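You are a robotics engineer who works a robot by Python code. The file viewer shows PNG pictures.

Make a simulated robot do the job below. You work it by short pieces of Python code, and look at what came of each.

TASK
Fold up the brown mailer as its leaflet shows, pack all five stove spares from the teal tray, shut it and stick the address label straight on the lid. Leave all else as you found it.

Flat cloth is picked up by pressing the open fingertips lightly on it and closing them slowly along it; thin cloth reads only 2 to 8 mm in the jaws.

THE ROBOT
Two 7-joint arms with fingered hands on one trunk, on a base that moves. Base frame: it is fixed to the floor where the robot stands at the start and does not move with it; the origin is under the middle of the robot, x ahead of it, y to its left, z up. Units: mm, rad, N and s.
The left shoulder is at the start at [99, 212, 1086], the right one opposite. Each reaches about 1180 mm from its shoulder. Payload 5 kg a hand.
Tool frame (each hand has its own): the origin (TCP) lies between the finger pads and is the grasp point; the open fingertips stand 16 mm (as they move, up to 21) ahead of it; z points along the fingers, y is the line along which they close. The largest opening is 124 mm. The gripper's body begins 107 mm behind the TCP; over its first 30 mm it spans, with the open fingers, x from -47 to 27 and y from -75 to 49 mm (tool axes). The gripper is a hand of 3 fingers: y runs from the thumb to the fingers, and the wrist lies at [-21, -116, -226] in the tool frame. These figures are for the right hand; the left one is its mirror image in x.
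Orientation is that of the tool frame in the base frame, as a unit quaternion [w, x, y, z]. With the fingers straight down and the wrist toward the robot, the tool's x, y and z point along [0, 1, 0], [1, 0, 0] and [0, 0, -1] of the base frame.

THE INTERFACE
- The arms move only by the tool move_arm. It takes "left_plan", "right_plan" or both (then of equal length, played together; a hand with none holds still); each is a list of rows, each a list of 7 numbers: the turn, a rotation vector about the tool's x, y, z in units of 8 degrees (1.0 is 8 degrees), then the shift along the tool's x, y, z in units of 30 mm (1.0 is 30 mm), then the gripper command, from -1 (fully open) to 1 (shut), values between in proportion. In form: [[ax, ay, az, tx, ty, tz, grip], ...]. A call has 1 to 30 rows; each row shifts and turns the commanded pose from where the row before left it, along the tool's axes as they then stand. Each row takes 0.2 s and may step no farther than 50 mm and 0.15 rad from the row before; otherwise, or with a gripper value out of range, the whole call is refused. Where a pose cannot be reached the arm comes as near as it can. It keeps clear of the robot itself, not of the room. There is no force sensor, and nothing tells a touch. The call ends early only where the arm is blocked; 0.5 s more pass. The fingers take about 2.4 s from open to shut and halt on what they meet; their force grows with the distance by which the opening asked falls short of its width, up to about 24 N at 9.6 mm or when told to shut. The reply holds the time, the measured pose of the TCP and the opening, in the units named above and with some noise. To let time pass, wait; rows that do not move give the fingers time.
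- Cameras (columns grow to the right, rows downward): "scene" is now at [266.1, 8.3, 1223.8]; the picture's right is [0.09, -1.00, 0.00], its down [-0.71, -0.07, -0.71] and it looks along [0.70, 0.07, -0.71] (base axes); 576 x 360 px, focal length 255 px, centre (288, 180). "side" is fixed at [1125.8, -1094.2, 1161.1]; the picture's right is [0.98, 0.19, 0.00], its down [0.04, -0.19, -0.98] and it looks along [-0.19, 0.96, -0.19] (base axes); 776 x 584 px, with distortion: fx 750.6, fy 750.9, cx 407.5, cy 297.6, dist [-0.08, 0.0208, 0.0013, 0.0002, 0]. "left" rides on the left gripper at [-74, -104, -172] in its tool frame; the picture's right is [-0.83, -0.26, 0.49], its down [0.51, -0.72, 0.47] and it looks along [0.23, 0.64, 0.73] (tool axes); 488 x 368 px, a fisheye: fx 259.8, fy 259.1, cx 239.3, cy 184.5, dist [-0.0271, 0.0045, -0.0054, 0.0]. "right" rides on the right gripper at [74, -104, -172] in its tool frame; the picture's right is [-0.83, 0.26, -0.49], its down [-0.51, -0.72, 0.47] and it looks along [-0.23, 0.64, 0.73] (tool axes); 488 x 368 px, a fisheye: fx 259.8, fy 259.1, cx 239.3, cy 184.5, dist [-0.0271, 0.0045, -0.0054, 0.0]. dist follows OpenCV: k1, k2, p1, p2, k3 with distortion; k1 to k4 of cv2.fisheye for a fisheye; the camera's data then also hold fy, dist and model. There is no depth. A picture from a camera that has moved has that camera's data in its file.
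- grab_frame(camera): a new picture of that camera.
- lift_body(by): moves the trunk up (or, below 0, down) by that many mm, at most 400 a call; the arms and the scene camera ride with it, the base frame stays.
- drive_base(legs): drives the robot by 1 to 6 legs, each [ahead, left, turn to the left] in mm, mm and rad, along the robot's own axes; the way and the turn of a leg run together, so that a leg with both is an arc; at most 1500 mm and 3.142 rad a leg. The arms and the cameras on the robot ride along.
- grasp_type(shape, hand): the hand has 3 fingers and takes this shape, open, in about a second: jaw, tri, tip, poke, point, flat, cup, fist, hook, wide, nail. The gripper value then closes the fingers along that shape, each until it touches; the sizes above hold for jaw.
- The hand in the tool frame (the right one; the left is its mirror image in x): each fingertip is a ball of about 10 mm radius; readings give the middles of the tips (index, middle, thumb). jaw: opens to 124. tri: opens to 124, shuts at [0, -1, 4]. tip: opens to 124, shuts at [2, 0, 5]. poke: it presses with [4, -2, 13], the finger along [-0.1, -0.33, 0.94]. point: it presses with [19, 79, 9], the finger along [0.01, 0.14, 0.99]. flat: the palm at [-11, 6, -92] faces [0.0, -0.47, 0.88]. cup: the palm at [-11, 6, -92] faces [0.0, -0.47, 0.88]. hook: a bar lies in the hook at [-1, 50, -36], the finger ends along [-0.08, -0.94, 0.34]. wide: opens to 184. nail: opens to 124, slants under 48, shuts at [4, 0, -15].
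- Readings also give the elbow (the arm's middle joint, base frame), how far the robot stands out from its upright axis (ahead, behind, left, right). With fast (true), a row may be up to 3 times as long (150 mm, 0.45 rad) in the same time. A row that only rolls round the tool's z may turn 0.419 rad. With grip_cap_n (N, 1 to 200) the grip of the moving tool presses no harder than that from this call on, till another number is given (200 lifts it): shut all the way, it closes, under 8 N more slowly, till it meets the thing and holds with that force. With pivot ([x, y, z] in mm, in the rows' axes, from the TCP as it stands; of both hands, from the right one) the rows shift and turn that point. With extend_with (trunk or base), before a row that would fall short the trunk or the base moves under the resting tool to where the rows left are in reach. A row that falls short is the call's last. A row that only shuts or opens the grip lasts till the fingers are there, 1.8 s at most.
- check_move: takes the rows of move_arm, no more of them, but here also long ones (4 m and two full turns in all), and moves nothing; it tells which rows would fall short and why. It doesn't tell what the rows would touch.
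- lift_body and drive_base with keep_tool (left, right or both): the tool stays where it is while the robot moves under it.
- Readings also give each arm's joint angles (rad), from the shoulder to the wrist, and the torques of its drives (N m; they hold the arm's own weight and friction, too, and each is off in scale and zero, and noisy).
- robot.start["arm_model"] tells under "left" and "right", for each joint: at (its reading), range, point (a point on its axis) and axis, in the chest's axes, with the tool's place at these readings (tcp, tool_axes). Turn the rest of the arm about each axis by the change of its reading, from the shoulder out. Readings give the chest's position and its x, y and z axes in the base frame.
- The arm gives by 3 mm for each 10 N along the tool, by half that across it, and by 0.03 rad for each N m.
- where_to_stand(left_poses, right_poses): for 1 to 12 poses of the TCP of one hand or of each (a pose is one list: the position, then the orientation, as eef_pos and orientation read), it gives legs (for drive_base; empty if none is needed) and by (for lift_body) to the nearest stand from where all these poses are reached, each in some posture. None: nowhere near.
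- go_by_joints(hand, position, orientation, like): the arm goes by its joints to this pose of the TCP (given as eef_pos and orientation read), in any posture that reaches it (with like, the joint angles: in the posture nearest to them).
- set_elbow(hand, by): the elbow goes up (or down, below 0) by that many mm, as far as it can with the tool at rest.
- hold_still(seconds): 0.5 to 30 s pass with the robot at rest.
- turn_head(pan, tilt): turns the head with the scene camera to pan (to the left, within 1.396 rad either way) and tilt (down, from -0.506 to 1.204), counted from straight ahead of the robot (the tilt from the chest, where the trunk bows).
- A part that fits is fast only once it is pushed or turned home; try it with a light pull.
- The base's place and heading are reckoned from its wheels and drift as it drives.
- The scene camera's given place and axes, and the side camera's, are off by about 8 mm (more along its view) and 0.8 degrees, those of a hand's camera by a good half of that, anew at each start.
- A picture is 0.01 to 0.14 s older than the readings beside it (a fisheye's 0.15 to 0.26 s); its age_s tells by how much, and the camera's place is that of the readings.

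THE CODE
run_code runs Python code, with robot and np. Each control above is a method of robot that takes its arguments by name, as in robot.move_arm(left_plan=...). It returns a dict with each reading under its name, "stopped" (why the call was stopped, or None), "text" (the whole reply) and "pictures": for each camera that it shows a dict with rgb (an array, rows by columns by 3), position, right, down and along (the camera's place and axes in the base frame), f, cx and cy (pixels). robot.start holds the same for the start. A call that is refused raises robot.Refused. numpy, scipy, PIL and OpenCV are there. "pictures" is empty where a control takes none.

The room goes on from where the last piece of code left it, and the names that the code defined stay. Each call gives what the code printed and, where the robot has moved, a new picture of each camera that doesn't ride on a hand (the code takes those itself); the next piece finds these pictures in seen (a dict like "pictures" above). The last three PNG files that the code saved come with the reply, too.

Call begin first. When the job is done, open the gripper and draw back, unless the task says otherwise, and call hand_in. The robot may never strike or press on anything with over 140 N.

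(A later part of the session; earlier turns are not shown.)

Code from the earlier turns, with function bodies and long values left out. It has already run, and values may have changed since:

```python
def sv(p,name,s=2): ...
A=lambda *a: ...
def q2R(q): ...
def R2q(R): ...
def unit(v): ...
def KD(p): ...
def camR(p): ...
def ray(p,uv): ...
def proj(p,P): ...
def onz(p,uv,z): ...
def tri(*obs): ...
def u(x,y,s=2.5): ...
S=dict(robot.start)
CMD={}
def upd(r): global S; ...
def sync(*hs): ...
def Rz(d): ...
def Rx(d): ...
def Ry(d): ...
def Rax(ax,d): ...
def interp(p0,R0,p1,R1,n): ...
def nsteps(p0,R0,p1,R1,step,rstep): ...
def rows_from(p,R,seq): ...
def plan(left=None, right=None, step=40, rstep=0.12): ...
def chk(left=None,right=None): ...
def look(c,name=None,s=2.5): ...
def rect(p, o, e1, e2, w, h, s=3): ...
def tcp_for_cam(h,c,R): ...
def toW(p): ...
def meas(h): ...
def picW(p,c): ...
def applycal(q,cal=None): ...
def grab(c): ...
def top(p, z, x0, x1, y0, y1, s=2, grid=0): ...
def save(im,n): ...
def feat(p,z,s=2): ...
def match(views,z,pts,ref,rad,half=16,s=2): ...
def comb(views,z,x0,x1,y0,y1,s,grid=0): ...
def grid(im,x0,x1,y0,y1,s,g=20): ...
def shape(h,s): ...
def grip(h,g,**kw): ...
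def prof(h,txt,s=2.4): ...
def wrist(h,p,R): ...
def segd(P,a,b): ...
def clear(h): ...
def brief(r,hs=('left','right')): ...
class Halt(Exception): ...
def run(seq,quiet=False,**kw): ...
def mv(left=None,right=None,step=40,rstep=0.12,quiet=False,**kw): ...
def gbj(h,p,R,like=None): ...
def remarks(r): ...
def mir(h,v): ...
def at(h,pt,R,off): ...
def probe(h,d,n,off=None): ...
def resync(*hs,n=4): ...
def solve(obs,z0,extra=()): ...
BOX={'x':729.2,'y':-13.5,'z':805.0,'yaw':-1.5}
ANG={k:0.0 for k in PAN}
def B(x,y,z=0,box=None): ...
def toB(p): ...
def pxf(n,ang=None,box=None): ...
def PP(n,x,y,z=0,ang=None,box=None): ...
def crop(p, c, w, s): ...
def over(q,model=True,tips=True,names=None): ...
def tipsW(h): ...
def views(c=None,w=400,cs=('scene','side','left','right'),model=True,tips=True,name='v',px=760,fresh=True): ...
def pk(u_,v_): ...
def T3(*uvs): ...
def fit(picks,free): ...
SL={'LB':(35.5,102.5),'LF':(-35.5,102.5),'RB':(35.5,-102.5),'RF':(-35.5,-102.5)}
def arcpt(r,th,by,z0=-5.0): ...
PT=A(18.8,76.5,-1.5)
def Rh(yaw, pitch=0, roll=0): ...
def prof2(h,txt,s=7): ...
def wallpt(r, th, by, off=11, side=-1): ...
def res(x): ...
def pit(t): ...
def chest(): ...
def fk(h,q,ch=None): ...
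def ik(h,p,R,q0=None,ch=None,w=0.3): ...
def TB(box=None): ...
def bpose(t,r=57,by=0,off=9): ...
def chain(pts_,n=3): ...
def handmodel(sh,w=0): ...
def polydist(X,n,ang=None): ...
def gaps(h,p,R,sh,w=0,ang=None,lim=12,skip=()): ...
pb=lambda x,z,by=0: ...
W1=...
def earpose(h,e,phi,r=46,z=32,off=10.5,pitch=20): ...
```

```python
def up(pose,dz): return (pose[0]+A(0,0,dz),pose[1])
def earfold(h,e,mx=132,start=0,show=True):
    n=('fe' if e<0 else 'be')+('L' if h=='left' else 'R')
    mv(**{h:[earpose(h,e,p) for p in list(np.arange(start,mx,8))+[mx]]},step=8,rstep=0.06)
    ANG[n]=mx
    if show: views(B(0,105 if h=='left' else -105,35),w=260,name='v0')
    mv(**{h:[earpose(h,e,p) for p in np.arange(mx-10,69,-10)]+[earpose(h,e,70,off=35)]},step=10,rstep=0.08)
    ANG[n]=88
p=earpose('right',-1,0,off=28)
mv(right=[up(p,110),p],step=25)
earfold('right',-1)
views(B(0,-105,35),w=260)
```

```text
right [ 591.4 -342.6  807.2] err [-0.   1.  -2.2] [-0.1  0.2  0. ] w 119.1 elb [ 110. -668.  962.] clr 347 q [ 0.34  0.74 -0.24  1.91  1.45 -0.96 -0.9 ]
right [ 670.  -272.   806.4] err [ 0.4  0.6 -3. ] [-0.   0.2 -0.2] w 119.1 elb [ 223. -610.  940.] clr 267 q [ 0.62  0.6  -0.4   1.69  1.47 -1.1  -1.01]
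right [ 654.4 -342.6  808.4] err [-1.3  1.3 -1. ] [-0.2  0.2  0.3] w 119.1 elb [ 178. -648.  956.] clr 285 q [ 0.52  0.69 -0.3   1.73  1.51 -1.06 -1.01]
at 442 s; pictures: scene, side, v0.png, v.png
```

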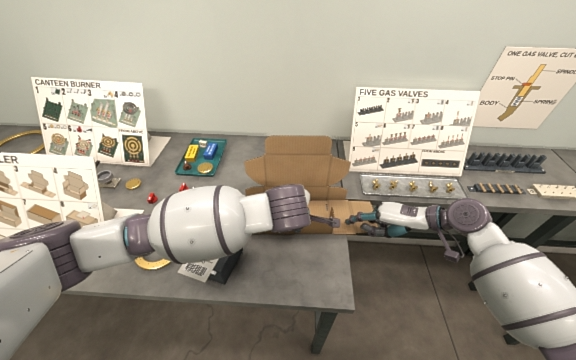

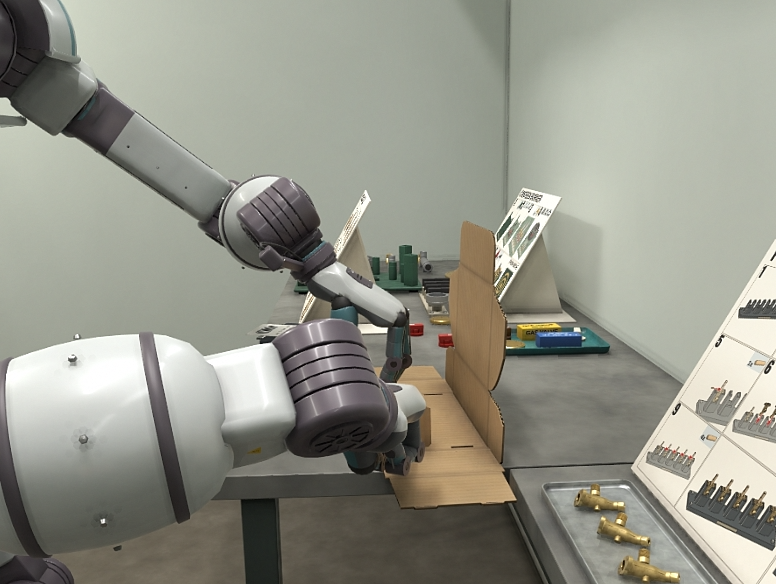

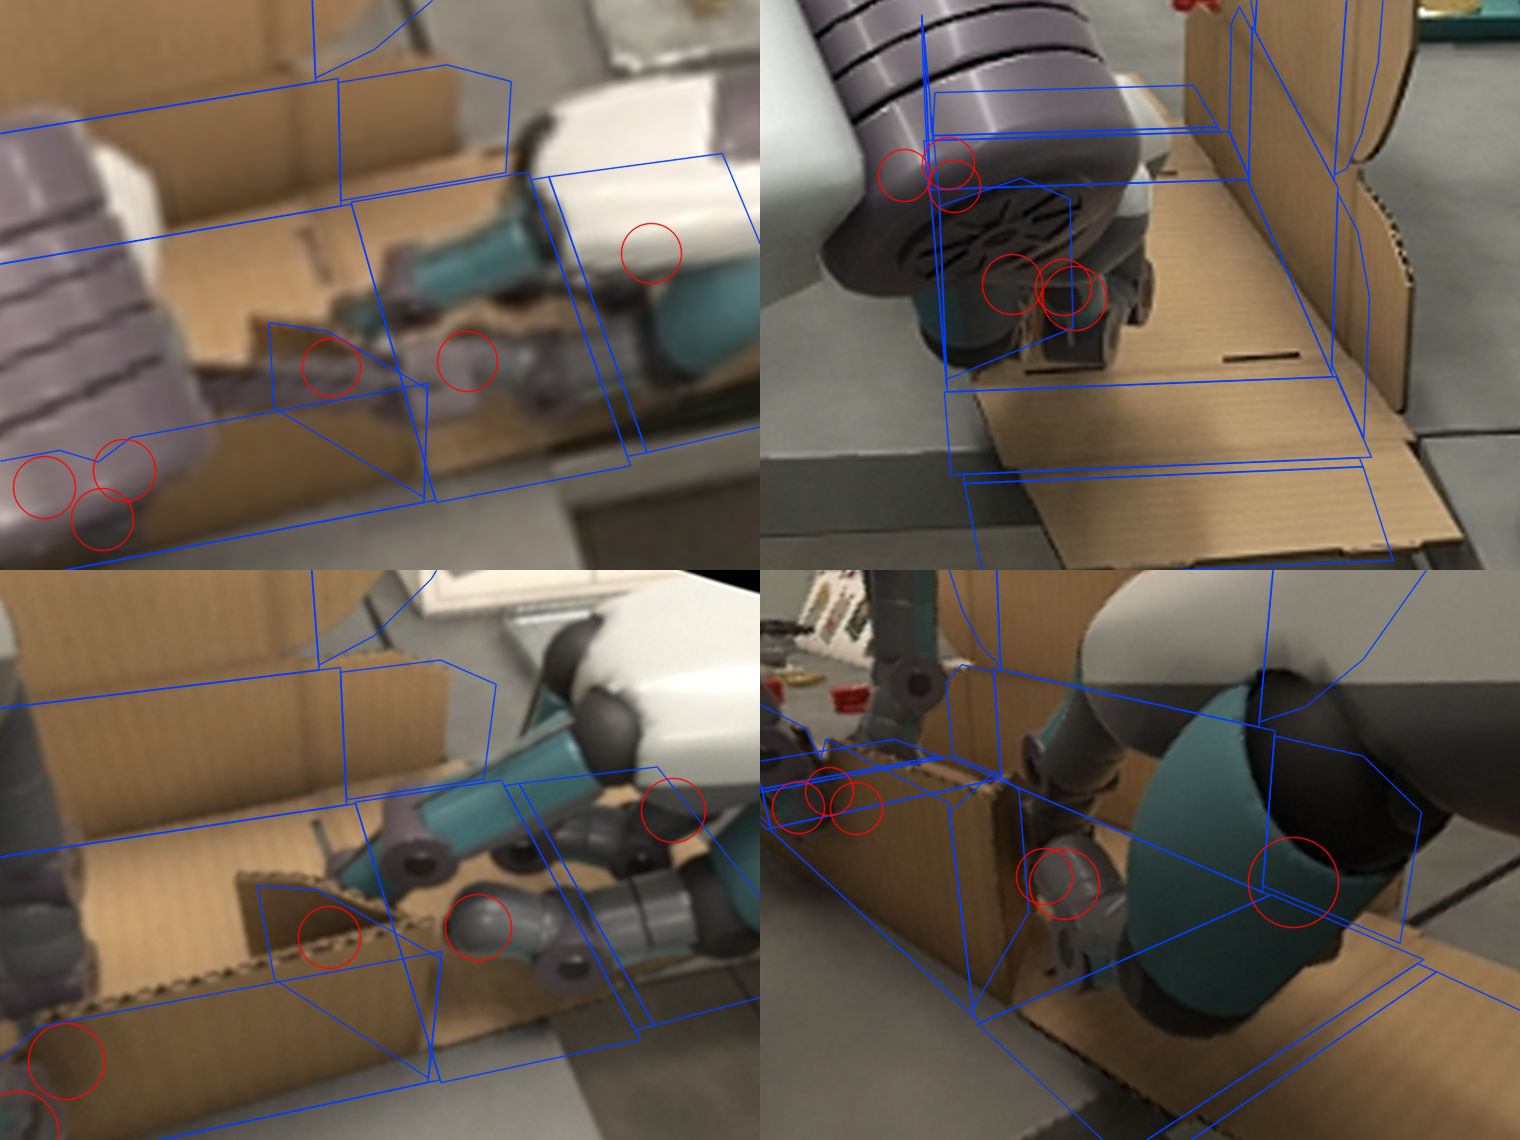

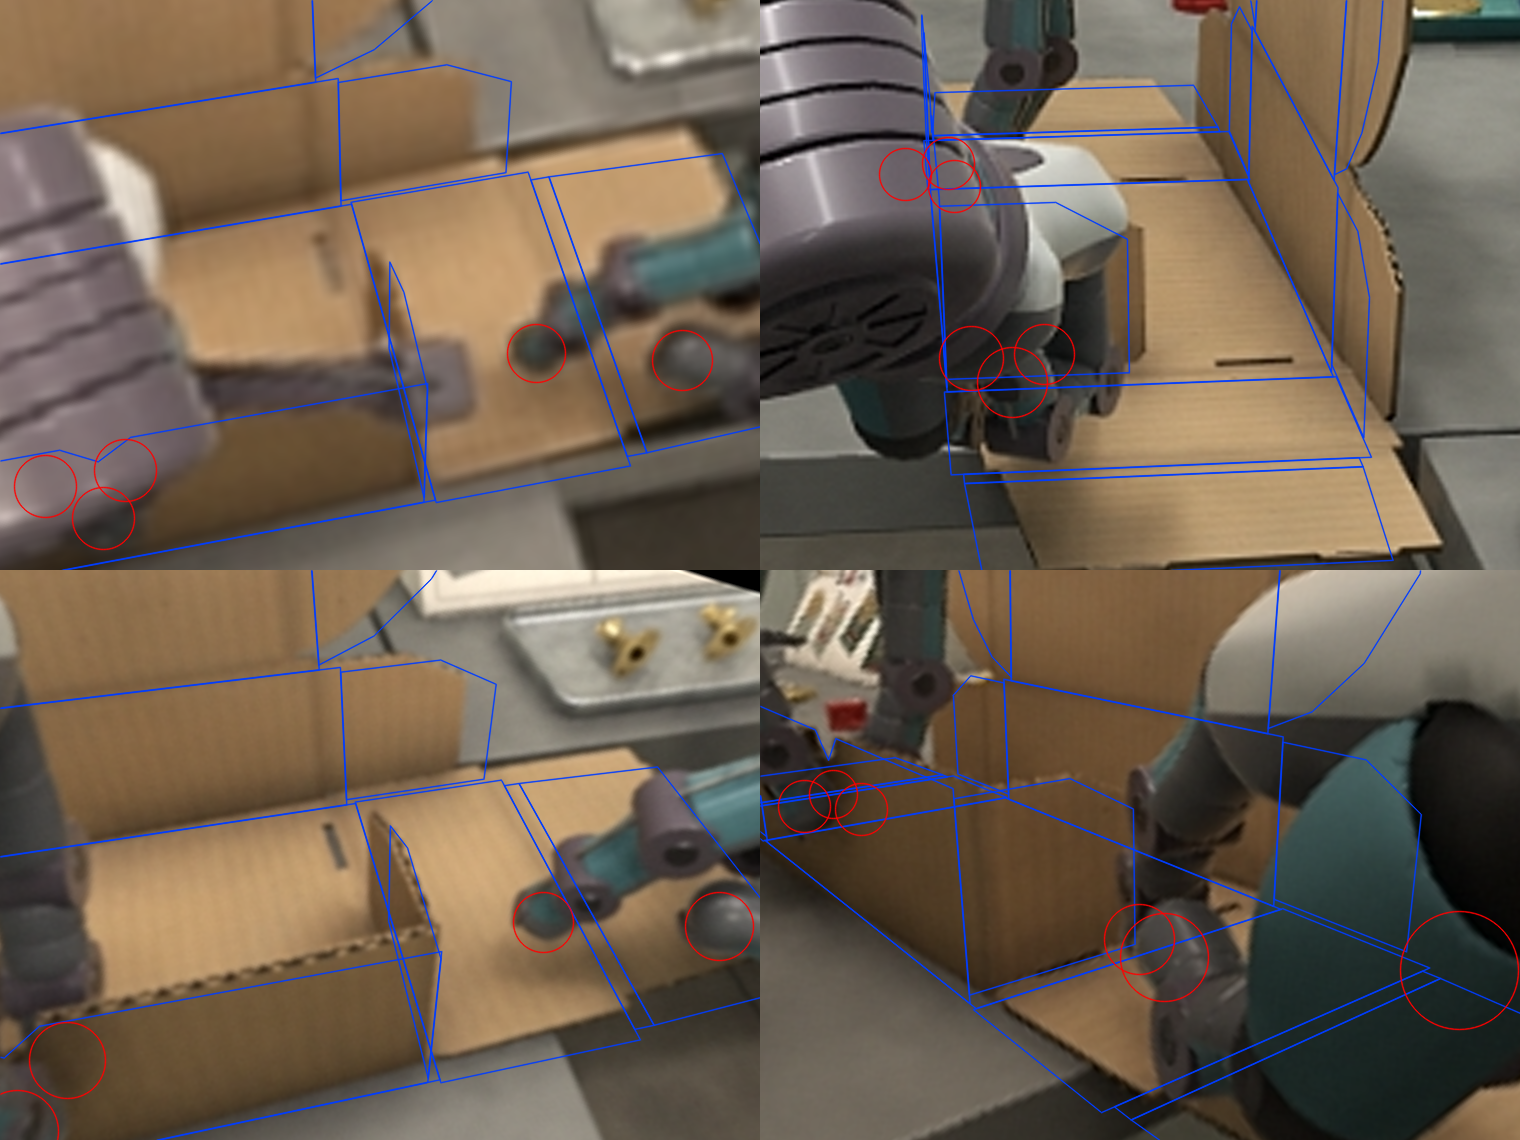

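```python
fit([('base',SL['RB'],(1254,361)),('base',SL['LB'],(1153,179)),('base',SL['RB'],(326,263)),('base',SL['RB'],(334,845)),('feR',(-119,-168),(374,812)),('feR',(-119,-168),(1143,228)),('front',(-136,-105),(440,930))],['x','y','yaw','feR'])
resync('right',n=2)
p=earpose('right',1,0,off=26)
p1=(p[0]+A(0,-55,10),p[1])
mv(right=[(CMD['right'][0]+A(10,-50,10),None),p1,p],step=20)
earfold('right',1,134)
views(B(0,-105,35),w=260)
```

```text
{'x': 691.1, 'y': -111.0, 'yaw': 7.4, 'feR': 87.9} res [1.1 1.3 0.9 1.1 0.9 2.1 1.4]
resync right [-1.   1.6 -0.8]
right [ 834.1 -317.6  808.6] err [ 2.2 -1.3 -0.8] [ 0.2 -0.  -0.2] w 119.1 elb [ 450. -495. 1056.] clr 104 q [ 1.22  0.34 -0.52  0.68  1.6  -1.62 -1.72]
right [ 728.  -267.6  815.9] err [ 4.8 -6.3  6.5] [ 2.1  0.2 -2.5] w 0.0 elb [ 265. -582.  941.] clr 211 q [ 0.72  0.53 -0.4   1.55  1.47 -1.1  -1.02]
right [ 759.3 -332.4  809.5] err [ 1.2 -0.8  0.1] [ 0.2  0.2 -0.3] w 118.9 elb [ 325. -580.  979.] clr 180 q [ 0.89  0.53 -0.43  1.25  1.63 -1.38 -1.36]
at 455 s; pictures: scene, side, v0.png, v.png
```

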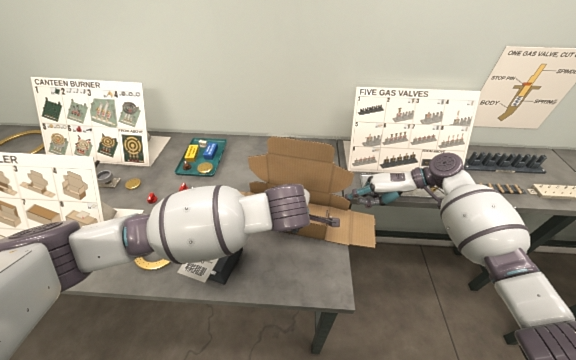

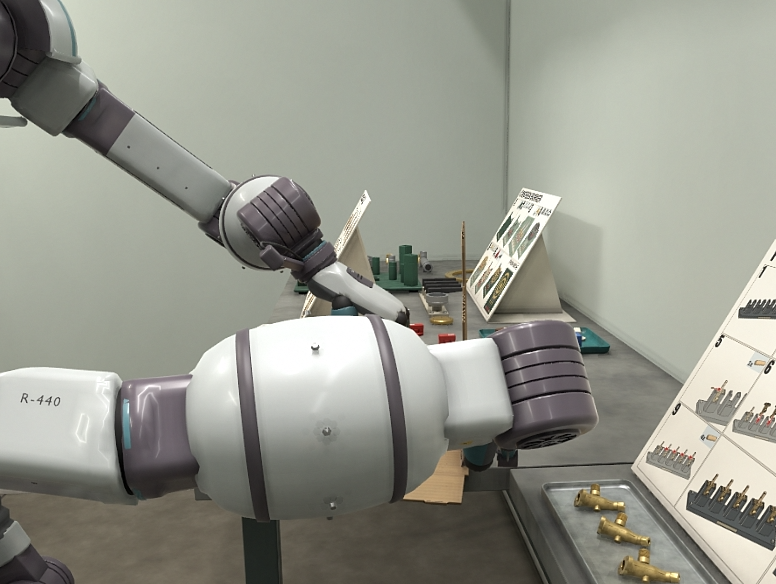

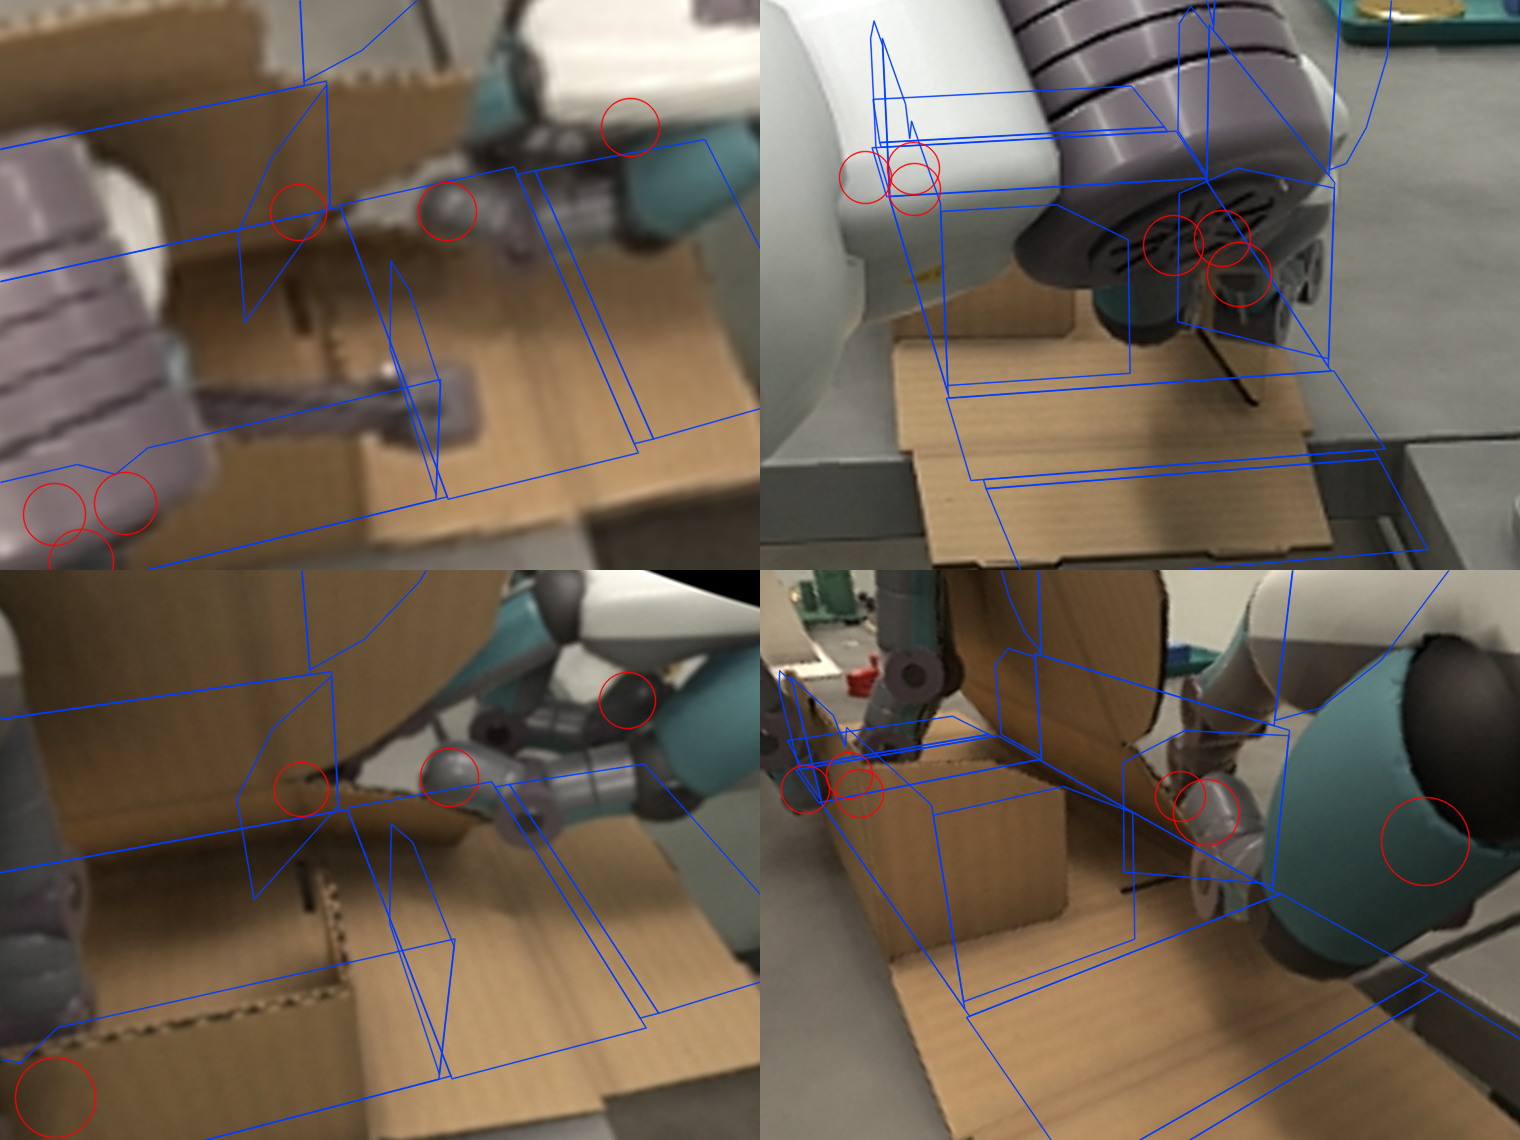

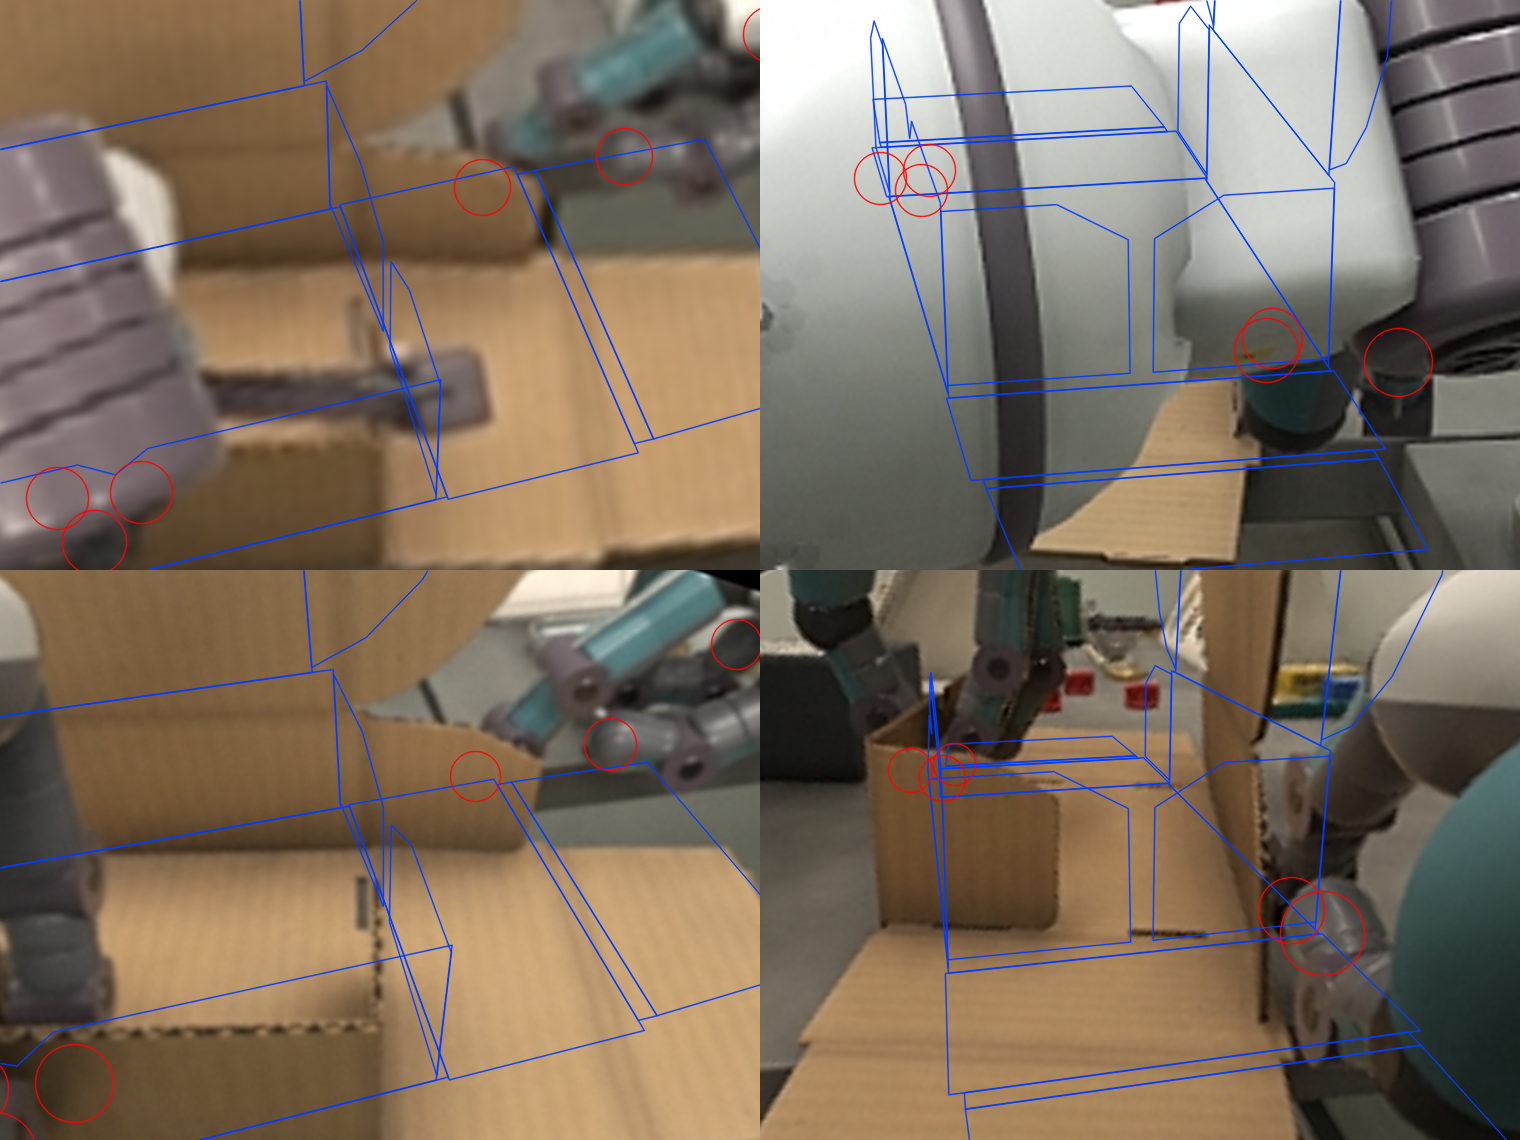

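```python
mv(right=[(CMD['right'][0]+A(10,-40,5),None),(CMD['right'][0]+A(-60,-130,110),Rh(65,15))],step=20)
ANG.update(beR=5); BOX.update(yaw=-8)
views(B(0,0,60),w=520,model=False)
```

```text
right [ 700.  -462.7  920.2] err [ 1.9 -1.1  0.8] [ 0.  -0.1  0. ] w 0.0 elb [ 218. -704. 1026.] clr 275 q [ 0.68  0.83 -0.23  1.67  1.6  -1.23 -0.94]
at 458 s; pictures: scene, side, v.png
```

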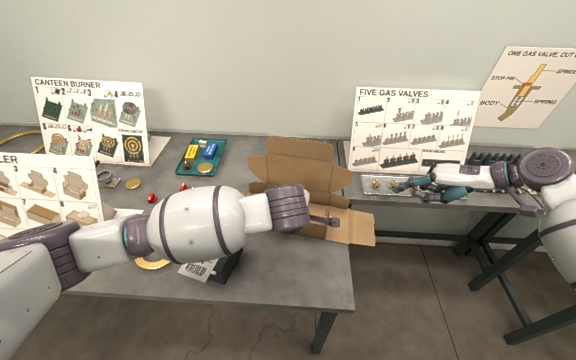

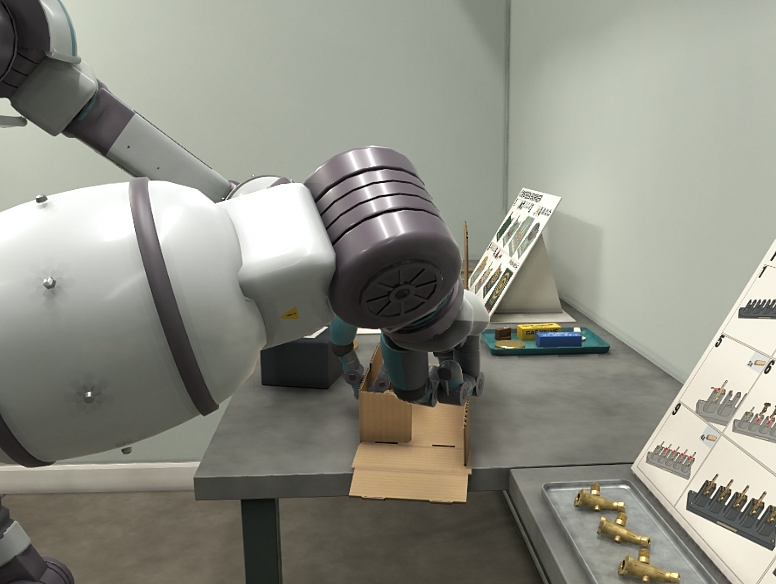

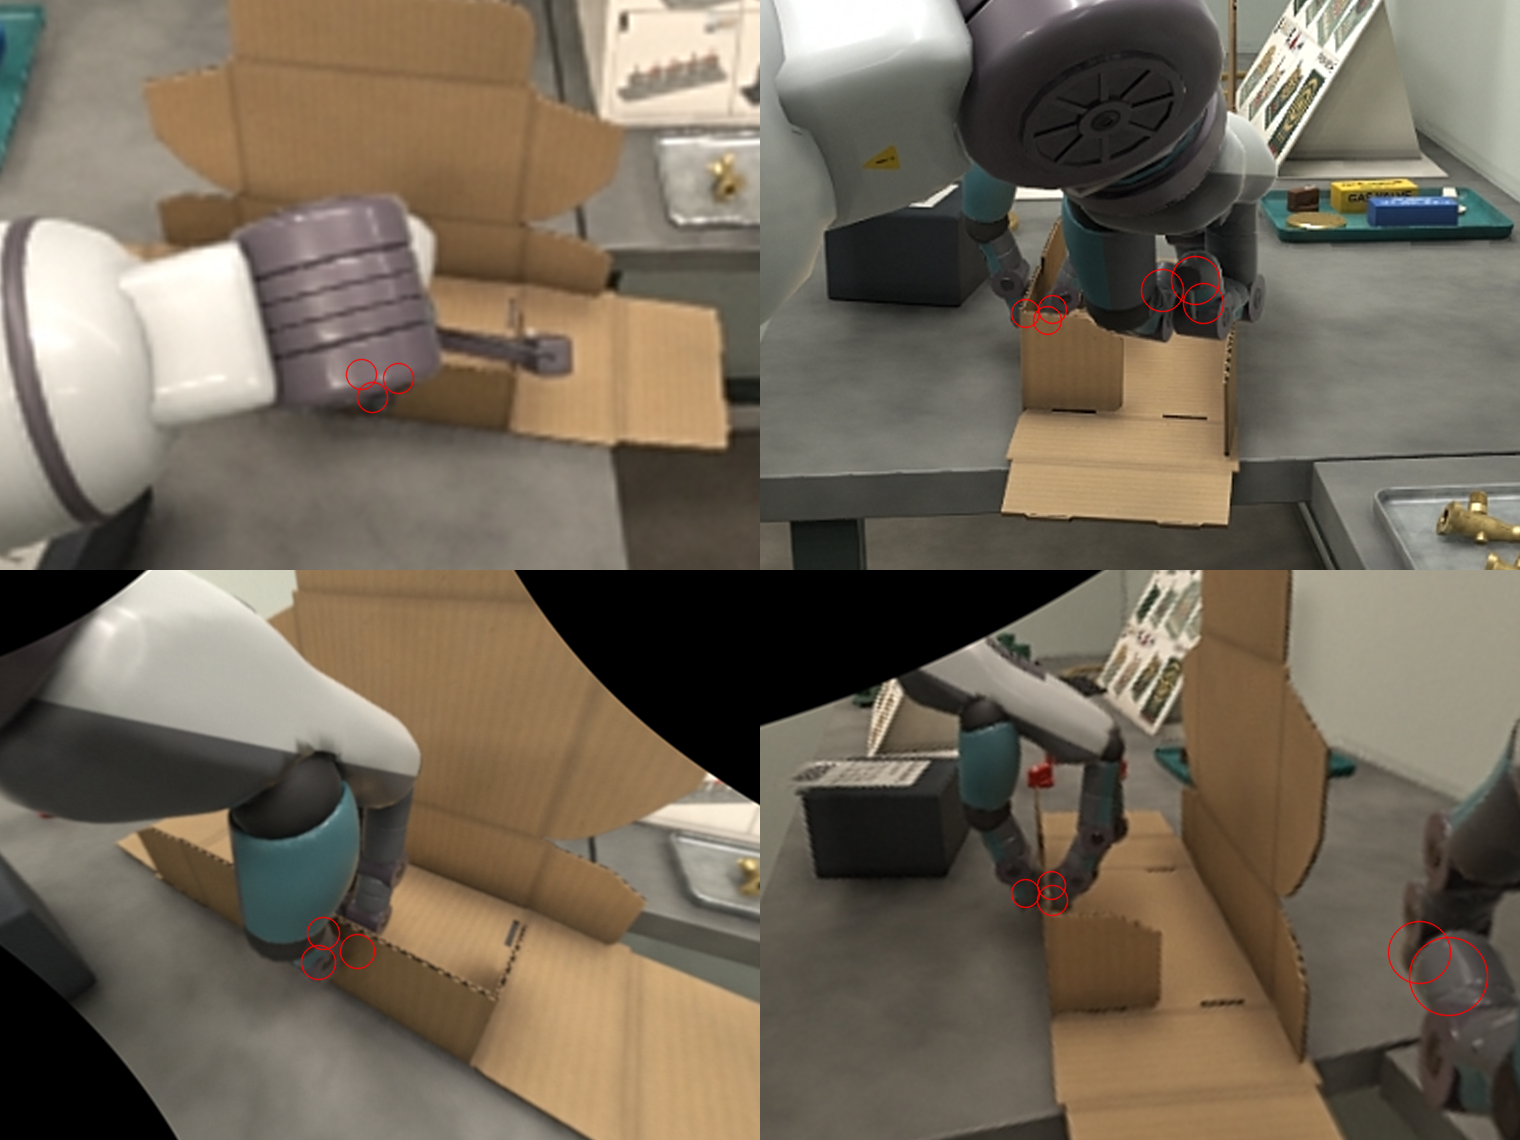

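```python
fit([('base',SL['RF'],(1075,410)),('base',SL['RB'],(1185,416)),('base',SL['RB'],(513,933)),('base',SL['RB'],(1222,1002)),('base',SL['LB'],(1160,869)),
 ('feR',(-119,-166),(1161,931)),('feR',(-119,-166),(524,925)),('front',(-136,-105),(497,997)),
 ('beR',(119,-166),(645,902)),('beR',(119,-166),(612,258)),('beR',(119,-166),(1307,988)),
 ('lid',(263,-97),(533,83)),('lid',(263,97),(229,56)),('lid',(263,-97),(1287,664))],['x','y','yaw','front','back','lid','feR','beR'])
grip('left',0.2); mv(left=(CMD['left'][0]+A(0,0,110),None),step=20)
grip('left',-1)
RL=Rh(BOX['yaw']-90)@Rx(0.3)
hold=lambda z,c=28,x=-8: (B(x,c,z),RL)
print(gaps('left',*hold(12),'jaw',124,ang={**ANG,'beR':134},lim=15))
mv(left=[(B(-40,28,150),Rh(BOX['yaw']-60)),hold(130)]); resync('left',n=2)
mv(left=[hold(22)],step=20); print(tipsW('left'))
probe('left',(0,0,-2.5),8); print(tipsW('left'),S['left_fingertips'])
views(B(0,0,40),w=420)
```

```text
{'x': 691.7, 'y': -103.3, 'yaw': -4.9, 'front': 90.5, 'back': 96.0, 'lid': -7.4, 'feR': 89.0, 'beR': 4.7} res [5.3 3.4 1.4 0.6 0.8 3.  2.3 1.3 2.3 2.  3.9 2.7 0.7 3.5]
left [ 625.  -119.8  958.9] err [-0.  -1.8  0.9] [-0.2 -0.1 -0.1] w 46.4 elb [ 404.  315. 1074.] clr 196 q [ 1.23  0.6  -1.16  2.18  0.46 -1.72  1.29]
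{'index/base': -1, 'index/table': 1, 'middle/base': -1, 'middle/beR': 9, 'middle/table': 1, 'thumb/base': 0, 'thumb/outL': 4, 'thumb/table': 2}
left [687.4 -74.4 935.8] err [1.3 0.3 0.8] [-0.  -0.4 -0.2] w 122.6 elb [ 413.  360. 1148.] clr 179 q [ 1.4   0.72 -1.21  1.69  1.67 -1.18 -0.85]
resync left [ 1.6 -0.   0.5]
left [684.6 -73.3 826.5] err [-1.6  1.4 -0.5] [-0.1 -0.   0. ] w 122.6 elb [ 400.  343. 1103.] clr 169 q [ 1.28  0.68 -1.24  1.58  1.62 -1.08 -0.96]
[[ 669.836 -142.757  822.716]
 [ 695.128 -145.105  821.222]
 [ 690.883   -0.436  824.692]]
[686.1 -74.7 824.5] err [-0.3  1.1  0.3] tips [-8.8, 70.5, 3.5] [0.1, -73.1, 2.1] tq [36.92, 5.34, 17.23, 6.31, 1.07, 0.44, 0.22]
[686.1 -74.7 822. ] err [-1.   0.9  0. ] tips [-8.8, 70.5, 3.5] [0.1, -73.1, 2.1] tq [36.45, 5.16, 17.31, 6.68, 1.11, 0.62, 0.23]
[686.1 -74.7 819.5] err [-1.2  0.3 -0.6] tips [-8.8, 70.5, 3.5] [0.1, -73.1, 2.1] tq [35.33, 5.27, 17.31, 6.35, 1.17, 0.58, 0.16]
[686.1 -74.7 817. ] err [-1.7  0.6  1.3] tips [-8.8, 70.5, 3.5] [0.1, -73.1, 2.1] tq [33.91, 5.48, 15.62, 5.9, 0.87, 0.43, 0.2]
[686.1 -74.7 814.5] err [ 0.  -0.1  2.7] tips [-8.8, 70.5, 3.5] [0.1, -73.1, 2.1] tq [32.18, 5.44, 14.12, 6.05, 0.82, 0.17, 0.11]
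[686.1 -74.7 812. ] err [ 0.4 -0.1  5. ] tips [-8.8, 70.5, 3.5] [0.1, -73.1, 2.1] tq [30.36, 5.09, 12.06, 4.68, 0.1, 0.17, 0.16]
[686.1 -74.7 809.5] err [-0.  -0.3  7.4] tips [-8.8, 70.5, 3.5] [0.1, -73.1, 2.1] tq [27.76, 4.78, 10.06, 4.23, -0.25, -0.14, 0.13]
[686.1 -74.7 807. ] err [-1.   0.1  9.1] tips [-8.8, 70.5, 3.5] [0.1, -73.1, 2.1] tq [26.16, 4.4, 8.66, 3.21, -0.87, 0.04, 0.09]
[[ 669.967 -144.095  814.391]
 [ 693.88  -147.292  814.068]
 [ 691.87    -1.909  812.051]] [[-8.8, 70.5, 3.5], [15.3, 71.5, 4.1], [0.1, -73.1, 2.1]]
at 476 s; pictures: scene, side, v.png
```

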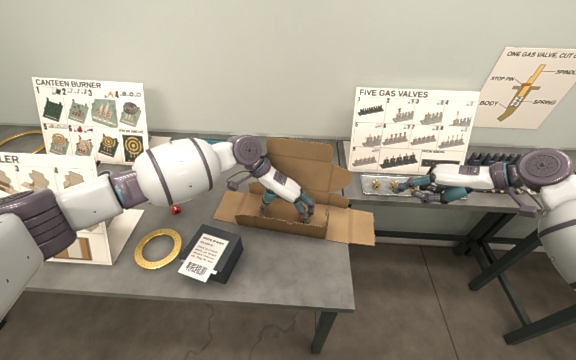

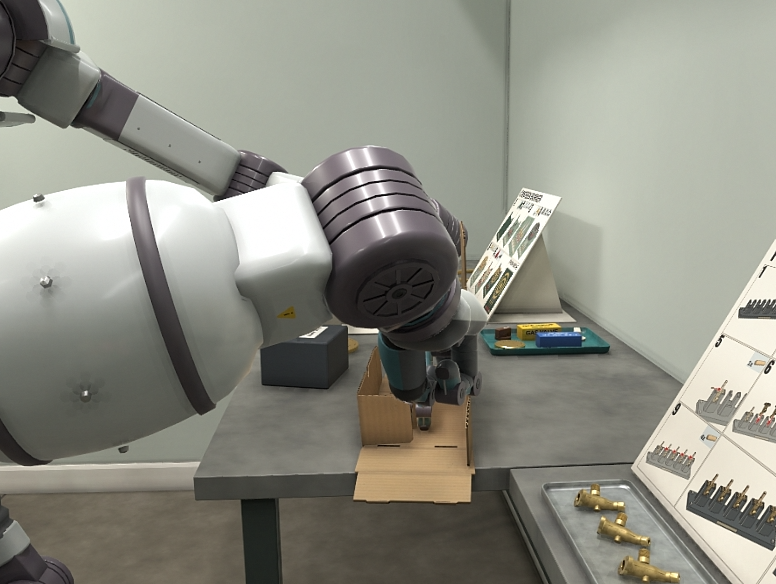

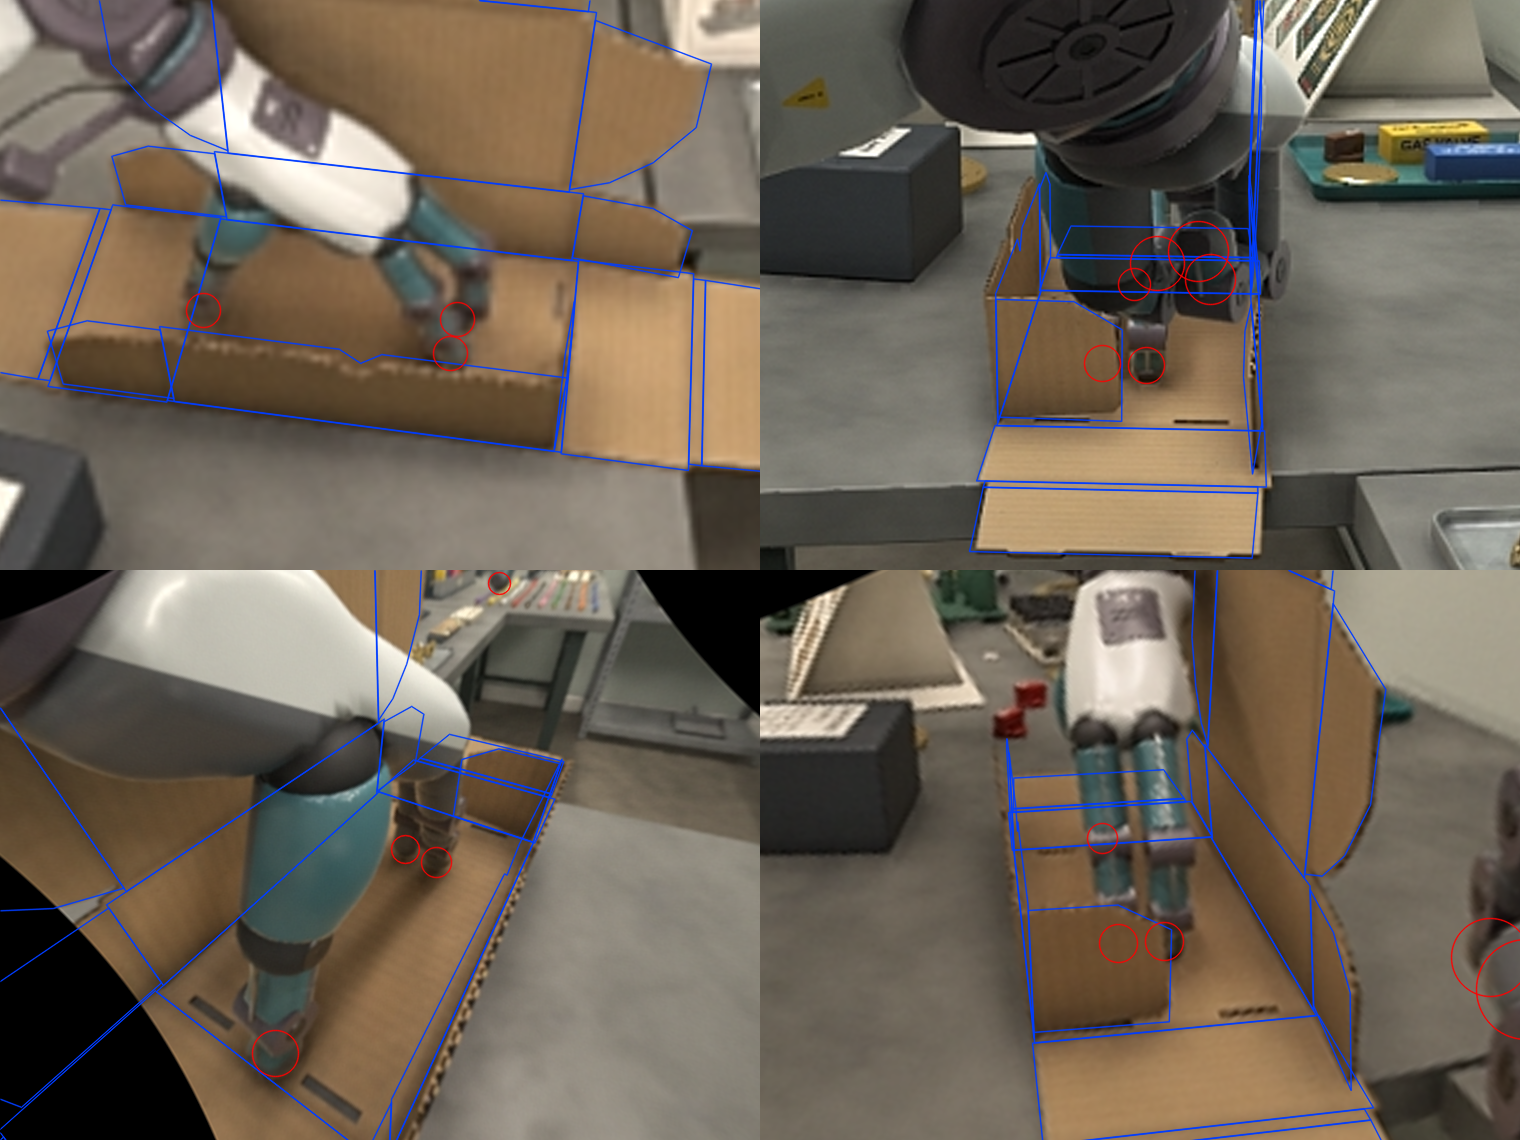

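```python
import inspect,time
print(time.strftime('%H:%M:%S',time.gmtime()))
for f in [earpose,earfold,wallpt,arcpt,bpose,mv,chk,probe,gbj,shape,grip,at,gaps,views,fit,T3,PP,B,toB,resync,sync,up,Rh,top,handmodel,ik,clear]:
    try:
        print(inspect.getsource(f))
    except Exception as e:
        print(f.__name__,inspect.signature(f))
print(BOX,ANG)
brief()
```

```text
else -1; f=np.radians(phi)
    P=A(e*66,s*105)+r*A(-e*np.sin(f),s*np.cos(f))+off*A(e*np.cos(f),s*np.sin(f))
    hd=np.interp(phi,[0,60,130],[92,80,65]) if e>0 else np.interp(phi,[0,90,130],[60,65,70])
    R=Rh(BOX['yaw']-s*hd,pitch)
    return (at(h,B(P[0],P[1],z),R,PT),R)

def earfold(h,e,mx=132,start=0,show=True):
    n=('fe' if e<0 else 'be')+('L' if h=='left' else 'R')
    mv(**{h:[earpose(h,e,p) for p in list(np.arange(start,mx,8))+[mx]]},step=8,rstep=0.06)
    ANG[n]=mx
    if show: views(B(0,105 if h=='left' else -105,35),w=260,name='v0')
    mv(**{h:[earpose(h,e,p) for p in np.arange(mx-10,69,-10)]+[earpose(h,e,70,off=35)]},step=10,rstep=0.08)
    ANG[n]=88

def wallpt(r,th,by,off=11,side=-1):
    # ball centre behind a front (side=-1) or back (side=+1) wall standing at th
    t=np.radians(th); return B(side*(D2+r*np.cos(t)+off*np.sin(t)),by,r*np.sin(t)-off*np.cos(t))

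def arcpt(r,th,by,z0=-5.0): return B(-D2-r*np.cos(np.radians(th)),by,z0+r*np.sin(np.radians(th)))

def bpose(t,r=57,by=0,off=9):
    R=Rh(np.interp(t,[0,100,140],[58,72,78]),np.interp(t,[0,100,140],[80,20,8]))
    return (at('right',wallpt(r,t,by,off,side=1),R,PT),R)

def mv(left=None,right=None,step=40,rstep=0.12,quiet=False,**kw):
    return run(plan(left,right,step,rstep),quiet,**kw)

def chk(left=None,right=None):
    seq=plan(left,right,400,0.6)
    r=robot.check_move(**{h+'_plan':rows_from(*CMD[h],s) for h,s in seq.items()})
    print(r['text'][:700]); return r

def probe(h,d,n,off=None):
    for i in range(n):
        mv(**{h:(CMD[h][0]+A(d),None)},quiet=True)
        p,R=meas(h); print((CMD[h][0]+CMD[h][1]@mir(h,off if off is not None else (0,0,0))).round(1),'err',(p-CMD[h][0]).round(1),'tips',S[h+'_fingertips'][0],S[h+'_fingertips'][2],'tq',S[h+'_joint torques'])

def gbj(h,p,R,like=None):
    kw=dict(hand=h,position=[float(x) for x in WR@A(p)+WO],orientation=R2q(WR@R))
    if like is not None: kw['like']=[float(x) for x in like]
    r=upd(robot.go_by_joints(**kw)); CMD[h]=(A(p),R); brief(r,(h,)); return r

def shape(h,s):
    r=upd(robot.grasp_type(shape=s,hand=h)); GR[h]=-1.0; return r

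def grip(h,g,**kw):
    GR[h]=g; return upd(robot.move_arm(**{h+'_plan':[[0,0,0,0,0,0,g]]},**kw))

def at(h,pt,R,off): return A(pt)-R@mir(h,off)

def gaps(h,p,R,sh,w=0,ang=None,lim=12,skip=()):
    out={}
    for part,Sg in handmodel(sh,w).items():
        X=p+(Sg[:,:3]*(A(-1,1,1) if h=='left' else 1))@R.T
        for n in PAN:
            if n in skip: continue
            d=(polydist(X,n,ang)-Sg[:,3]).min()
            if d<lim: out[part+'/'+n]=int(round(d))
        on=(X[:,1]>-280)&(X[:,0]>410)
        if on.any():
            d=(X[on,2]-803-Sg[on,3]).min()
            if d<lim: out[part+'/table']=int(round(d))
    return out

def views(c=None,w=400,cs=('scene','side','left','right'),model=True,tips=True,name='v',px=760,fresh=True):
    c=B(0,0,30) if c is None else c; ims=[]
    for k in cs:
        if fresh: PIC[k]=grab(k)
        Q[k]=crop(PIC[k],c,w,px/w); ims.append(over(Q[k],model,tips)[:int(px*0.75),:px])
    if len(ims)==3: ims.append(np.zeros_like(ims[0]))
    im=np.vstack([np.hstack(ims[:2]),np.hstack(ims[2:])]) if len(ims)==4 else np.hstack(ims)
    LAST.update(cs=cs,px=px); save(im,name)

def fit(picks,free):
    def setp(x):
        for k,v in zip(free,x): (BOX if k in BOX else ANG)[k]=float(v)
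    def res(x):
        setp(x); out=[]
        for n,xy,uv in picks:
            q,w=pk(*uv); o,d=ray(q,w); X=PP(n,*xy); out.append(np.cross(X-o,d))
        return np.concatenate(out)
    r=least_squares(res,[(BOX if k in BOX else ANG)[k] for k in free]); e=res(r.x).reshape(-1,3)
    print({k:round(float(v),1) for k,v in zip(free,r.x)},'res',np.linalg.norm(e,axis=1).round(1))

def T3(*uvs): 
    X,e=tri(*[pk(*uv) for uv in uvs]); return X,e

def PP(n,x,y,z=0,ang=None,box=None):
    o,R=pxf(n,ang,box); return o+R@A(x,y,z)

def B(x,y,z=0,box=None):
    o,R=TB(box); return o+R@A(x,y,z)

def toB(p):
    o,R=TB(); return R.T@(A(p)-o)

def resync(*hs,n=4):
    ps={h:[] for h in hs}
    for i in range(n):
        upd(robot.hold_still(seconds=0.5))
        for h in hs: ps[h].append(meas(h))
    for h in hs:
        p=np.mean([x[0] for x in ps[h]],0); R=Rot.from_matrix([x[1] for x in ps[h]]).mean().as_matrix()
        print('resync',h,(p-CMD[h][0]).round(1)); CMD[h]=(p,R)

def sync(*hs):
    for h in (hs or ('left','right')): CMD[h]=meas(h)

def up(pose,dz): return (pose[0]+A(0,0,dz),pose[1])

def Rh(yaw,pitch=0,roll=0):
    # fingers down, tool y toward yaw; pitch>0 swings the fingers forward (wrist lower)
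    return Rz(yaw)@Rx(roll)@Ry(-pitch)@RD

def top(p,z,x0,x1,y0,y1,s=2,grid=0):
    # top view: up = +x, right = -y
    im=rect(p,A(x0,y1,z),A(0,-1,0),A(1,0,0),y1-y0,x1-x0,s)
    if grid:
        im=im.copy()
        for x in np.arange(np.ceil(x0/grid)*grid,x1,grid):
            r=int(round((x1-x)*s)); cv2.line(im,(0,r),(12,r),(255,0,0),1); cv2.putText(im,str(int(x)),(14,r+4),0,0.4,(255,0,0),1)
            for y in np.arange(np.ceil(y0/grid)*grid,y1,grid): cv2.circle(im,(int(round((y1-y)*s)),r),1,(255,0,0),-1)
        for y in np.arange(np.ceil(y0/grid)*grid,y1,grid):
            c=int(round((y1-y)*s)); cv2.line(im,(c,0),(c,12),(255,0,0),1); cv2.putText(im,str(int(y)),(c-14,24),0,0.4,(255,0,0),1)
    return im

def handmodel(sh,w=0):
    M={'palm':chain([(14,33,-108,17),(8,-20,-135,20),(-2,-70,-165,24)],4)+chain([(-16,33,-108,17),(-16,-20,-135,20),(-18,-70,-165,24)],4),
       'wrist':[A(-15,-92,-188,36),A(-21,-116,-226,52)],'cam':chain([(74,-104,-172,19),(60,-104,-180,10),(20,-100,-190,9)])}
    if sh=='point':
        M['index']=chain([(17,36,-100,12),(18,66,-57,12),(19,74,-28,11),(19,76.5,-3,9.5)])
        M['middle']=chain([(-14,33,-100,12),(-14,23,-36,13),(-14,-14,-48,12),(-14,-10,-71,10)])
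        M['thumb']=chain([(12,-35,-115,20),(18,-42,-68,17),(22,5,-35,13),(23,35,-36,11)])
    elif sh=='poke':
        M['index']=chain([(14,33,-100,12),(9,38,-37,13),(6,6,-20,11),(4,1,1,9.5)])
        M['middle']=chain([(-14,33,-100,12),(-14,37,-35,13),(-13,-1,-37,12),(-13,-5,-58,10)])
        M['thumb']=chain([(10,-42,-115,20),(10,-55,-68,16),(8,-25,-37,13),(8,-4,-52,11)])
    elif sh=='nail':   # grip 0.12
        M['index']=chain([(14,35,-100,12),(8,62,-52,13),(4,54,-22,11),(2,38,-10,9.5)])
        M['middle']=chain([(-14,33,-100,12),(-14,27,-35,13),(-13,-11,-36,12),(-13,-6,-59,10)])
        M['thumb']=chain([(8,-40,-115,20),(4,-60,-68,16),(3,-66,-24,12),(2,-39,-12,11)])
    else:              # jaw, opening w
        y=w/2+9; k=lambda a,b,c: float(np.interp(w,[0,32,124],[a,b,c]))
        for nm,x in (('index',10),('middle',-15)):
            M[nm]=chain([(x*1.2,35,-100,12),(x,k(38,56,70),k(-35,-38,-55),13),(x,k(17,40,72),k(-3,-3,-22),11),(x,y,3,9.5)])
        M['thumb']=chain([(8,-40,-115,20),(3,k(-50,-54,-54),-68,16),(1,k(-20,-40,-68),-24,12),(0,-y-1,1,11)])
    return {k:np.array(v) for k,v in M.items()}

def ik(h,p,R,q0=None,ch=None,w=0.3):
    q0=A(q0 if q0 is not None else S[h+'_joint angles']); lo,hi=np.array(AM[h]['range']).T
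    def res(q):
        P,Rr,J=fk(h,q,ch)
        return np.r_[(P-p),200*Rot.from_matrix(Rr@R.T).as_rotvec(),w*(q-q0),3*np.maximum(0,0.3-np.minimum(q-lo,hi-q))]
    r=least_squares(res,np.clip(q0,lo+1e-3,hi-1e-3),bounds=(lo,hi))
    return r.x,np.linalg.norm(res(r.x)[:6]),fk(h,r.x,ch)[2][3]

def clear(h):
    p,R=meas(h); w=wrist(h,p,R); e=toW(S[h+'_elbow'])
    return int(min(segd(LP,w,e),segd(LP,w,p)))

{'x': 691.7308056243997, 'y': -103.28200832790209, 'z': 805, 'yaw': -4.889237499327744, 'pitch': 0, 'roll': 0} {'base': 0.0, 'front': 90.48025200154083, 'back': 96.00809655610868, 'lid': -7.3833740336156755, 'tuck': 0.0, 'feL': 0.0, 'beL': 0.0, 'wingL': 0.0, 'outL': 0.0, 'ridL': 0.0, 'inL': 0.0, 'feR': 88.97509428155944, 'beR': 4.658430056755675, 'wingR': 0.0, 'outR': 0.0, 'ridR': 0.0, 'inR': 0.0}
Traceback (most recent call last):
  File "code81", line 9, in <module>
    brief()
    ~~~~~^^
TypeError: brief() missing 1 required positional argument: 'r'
at 476 s; pictures: none, as the robot has not moved
```

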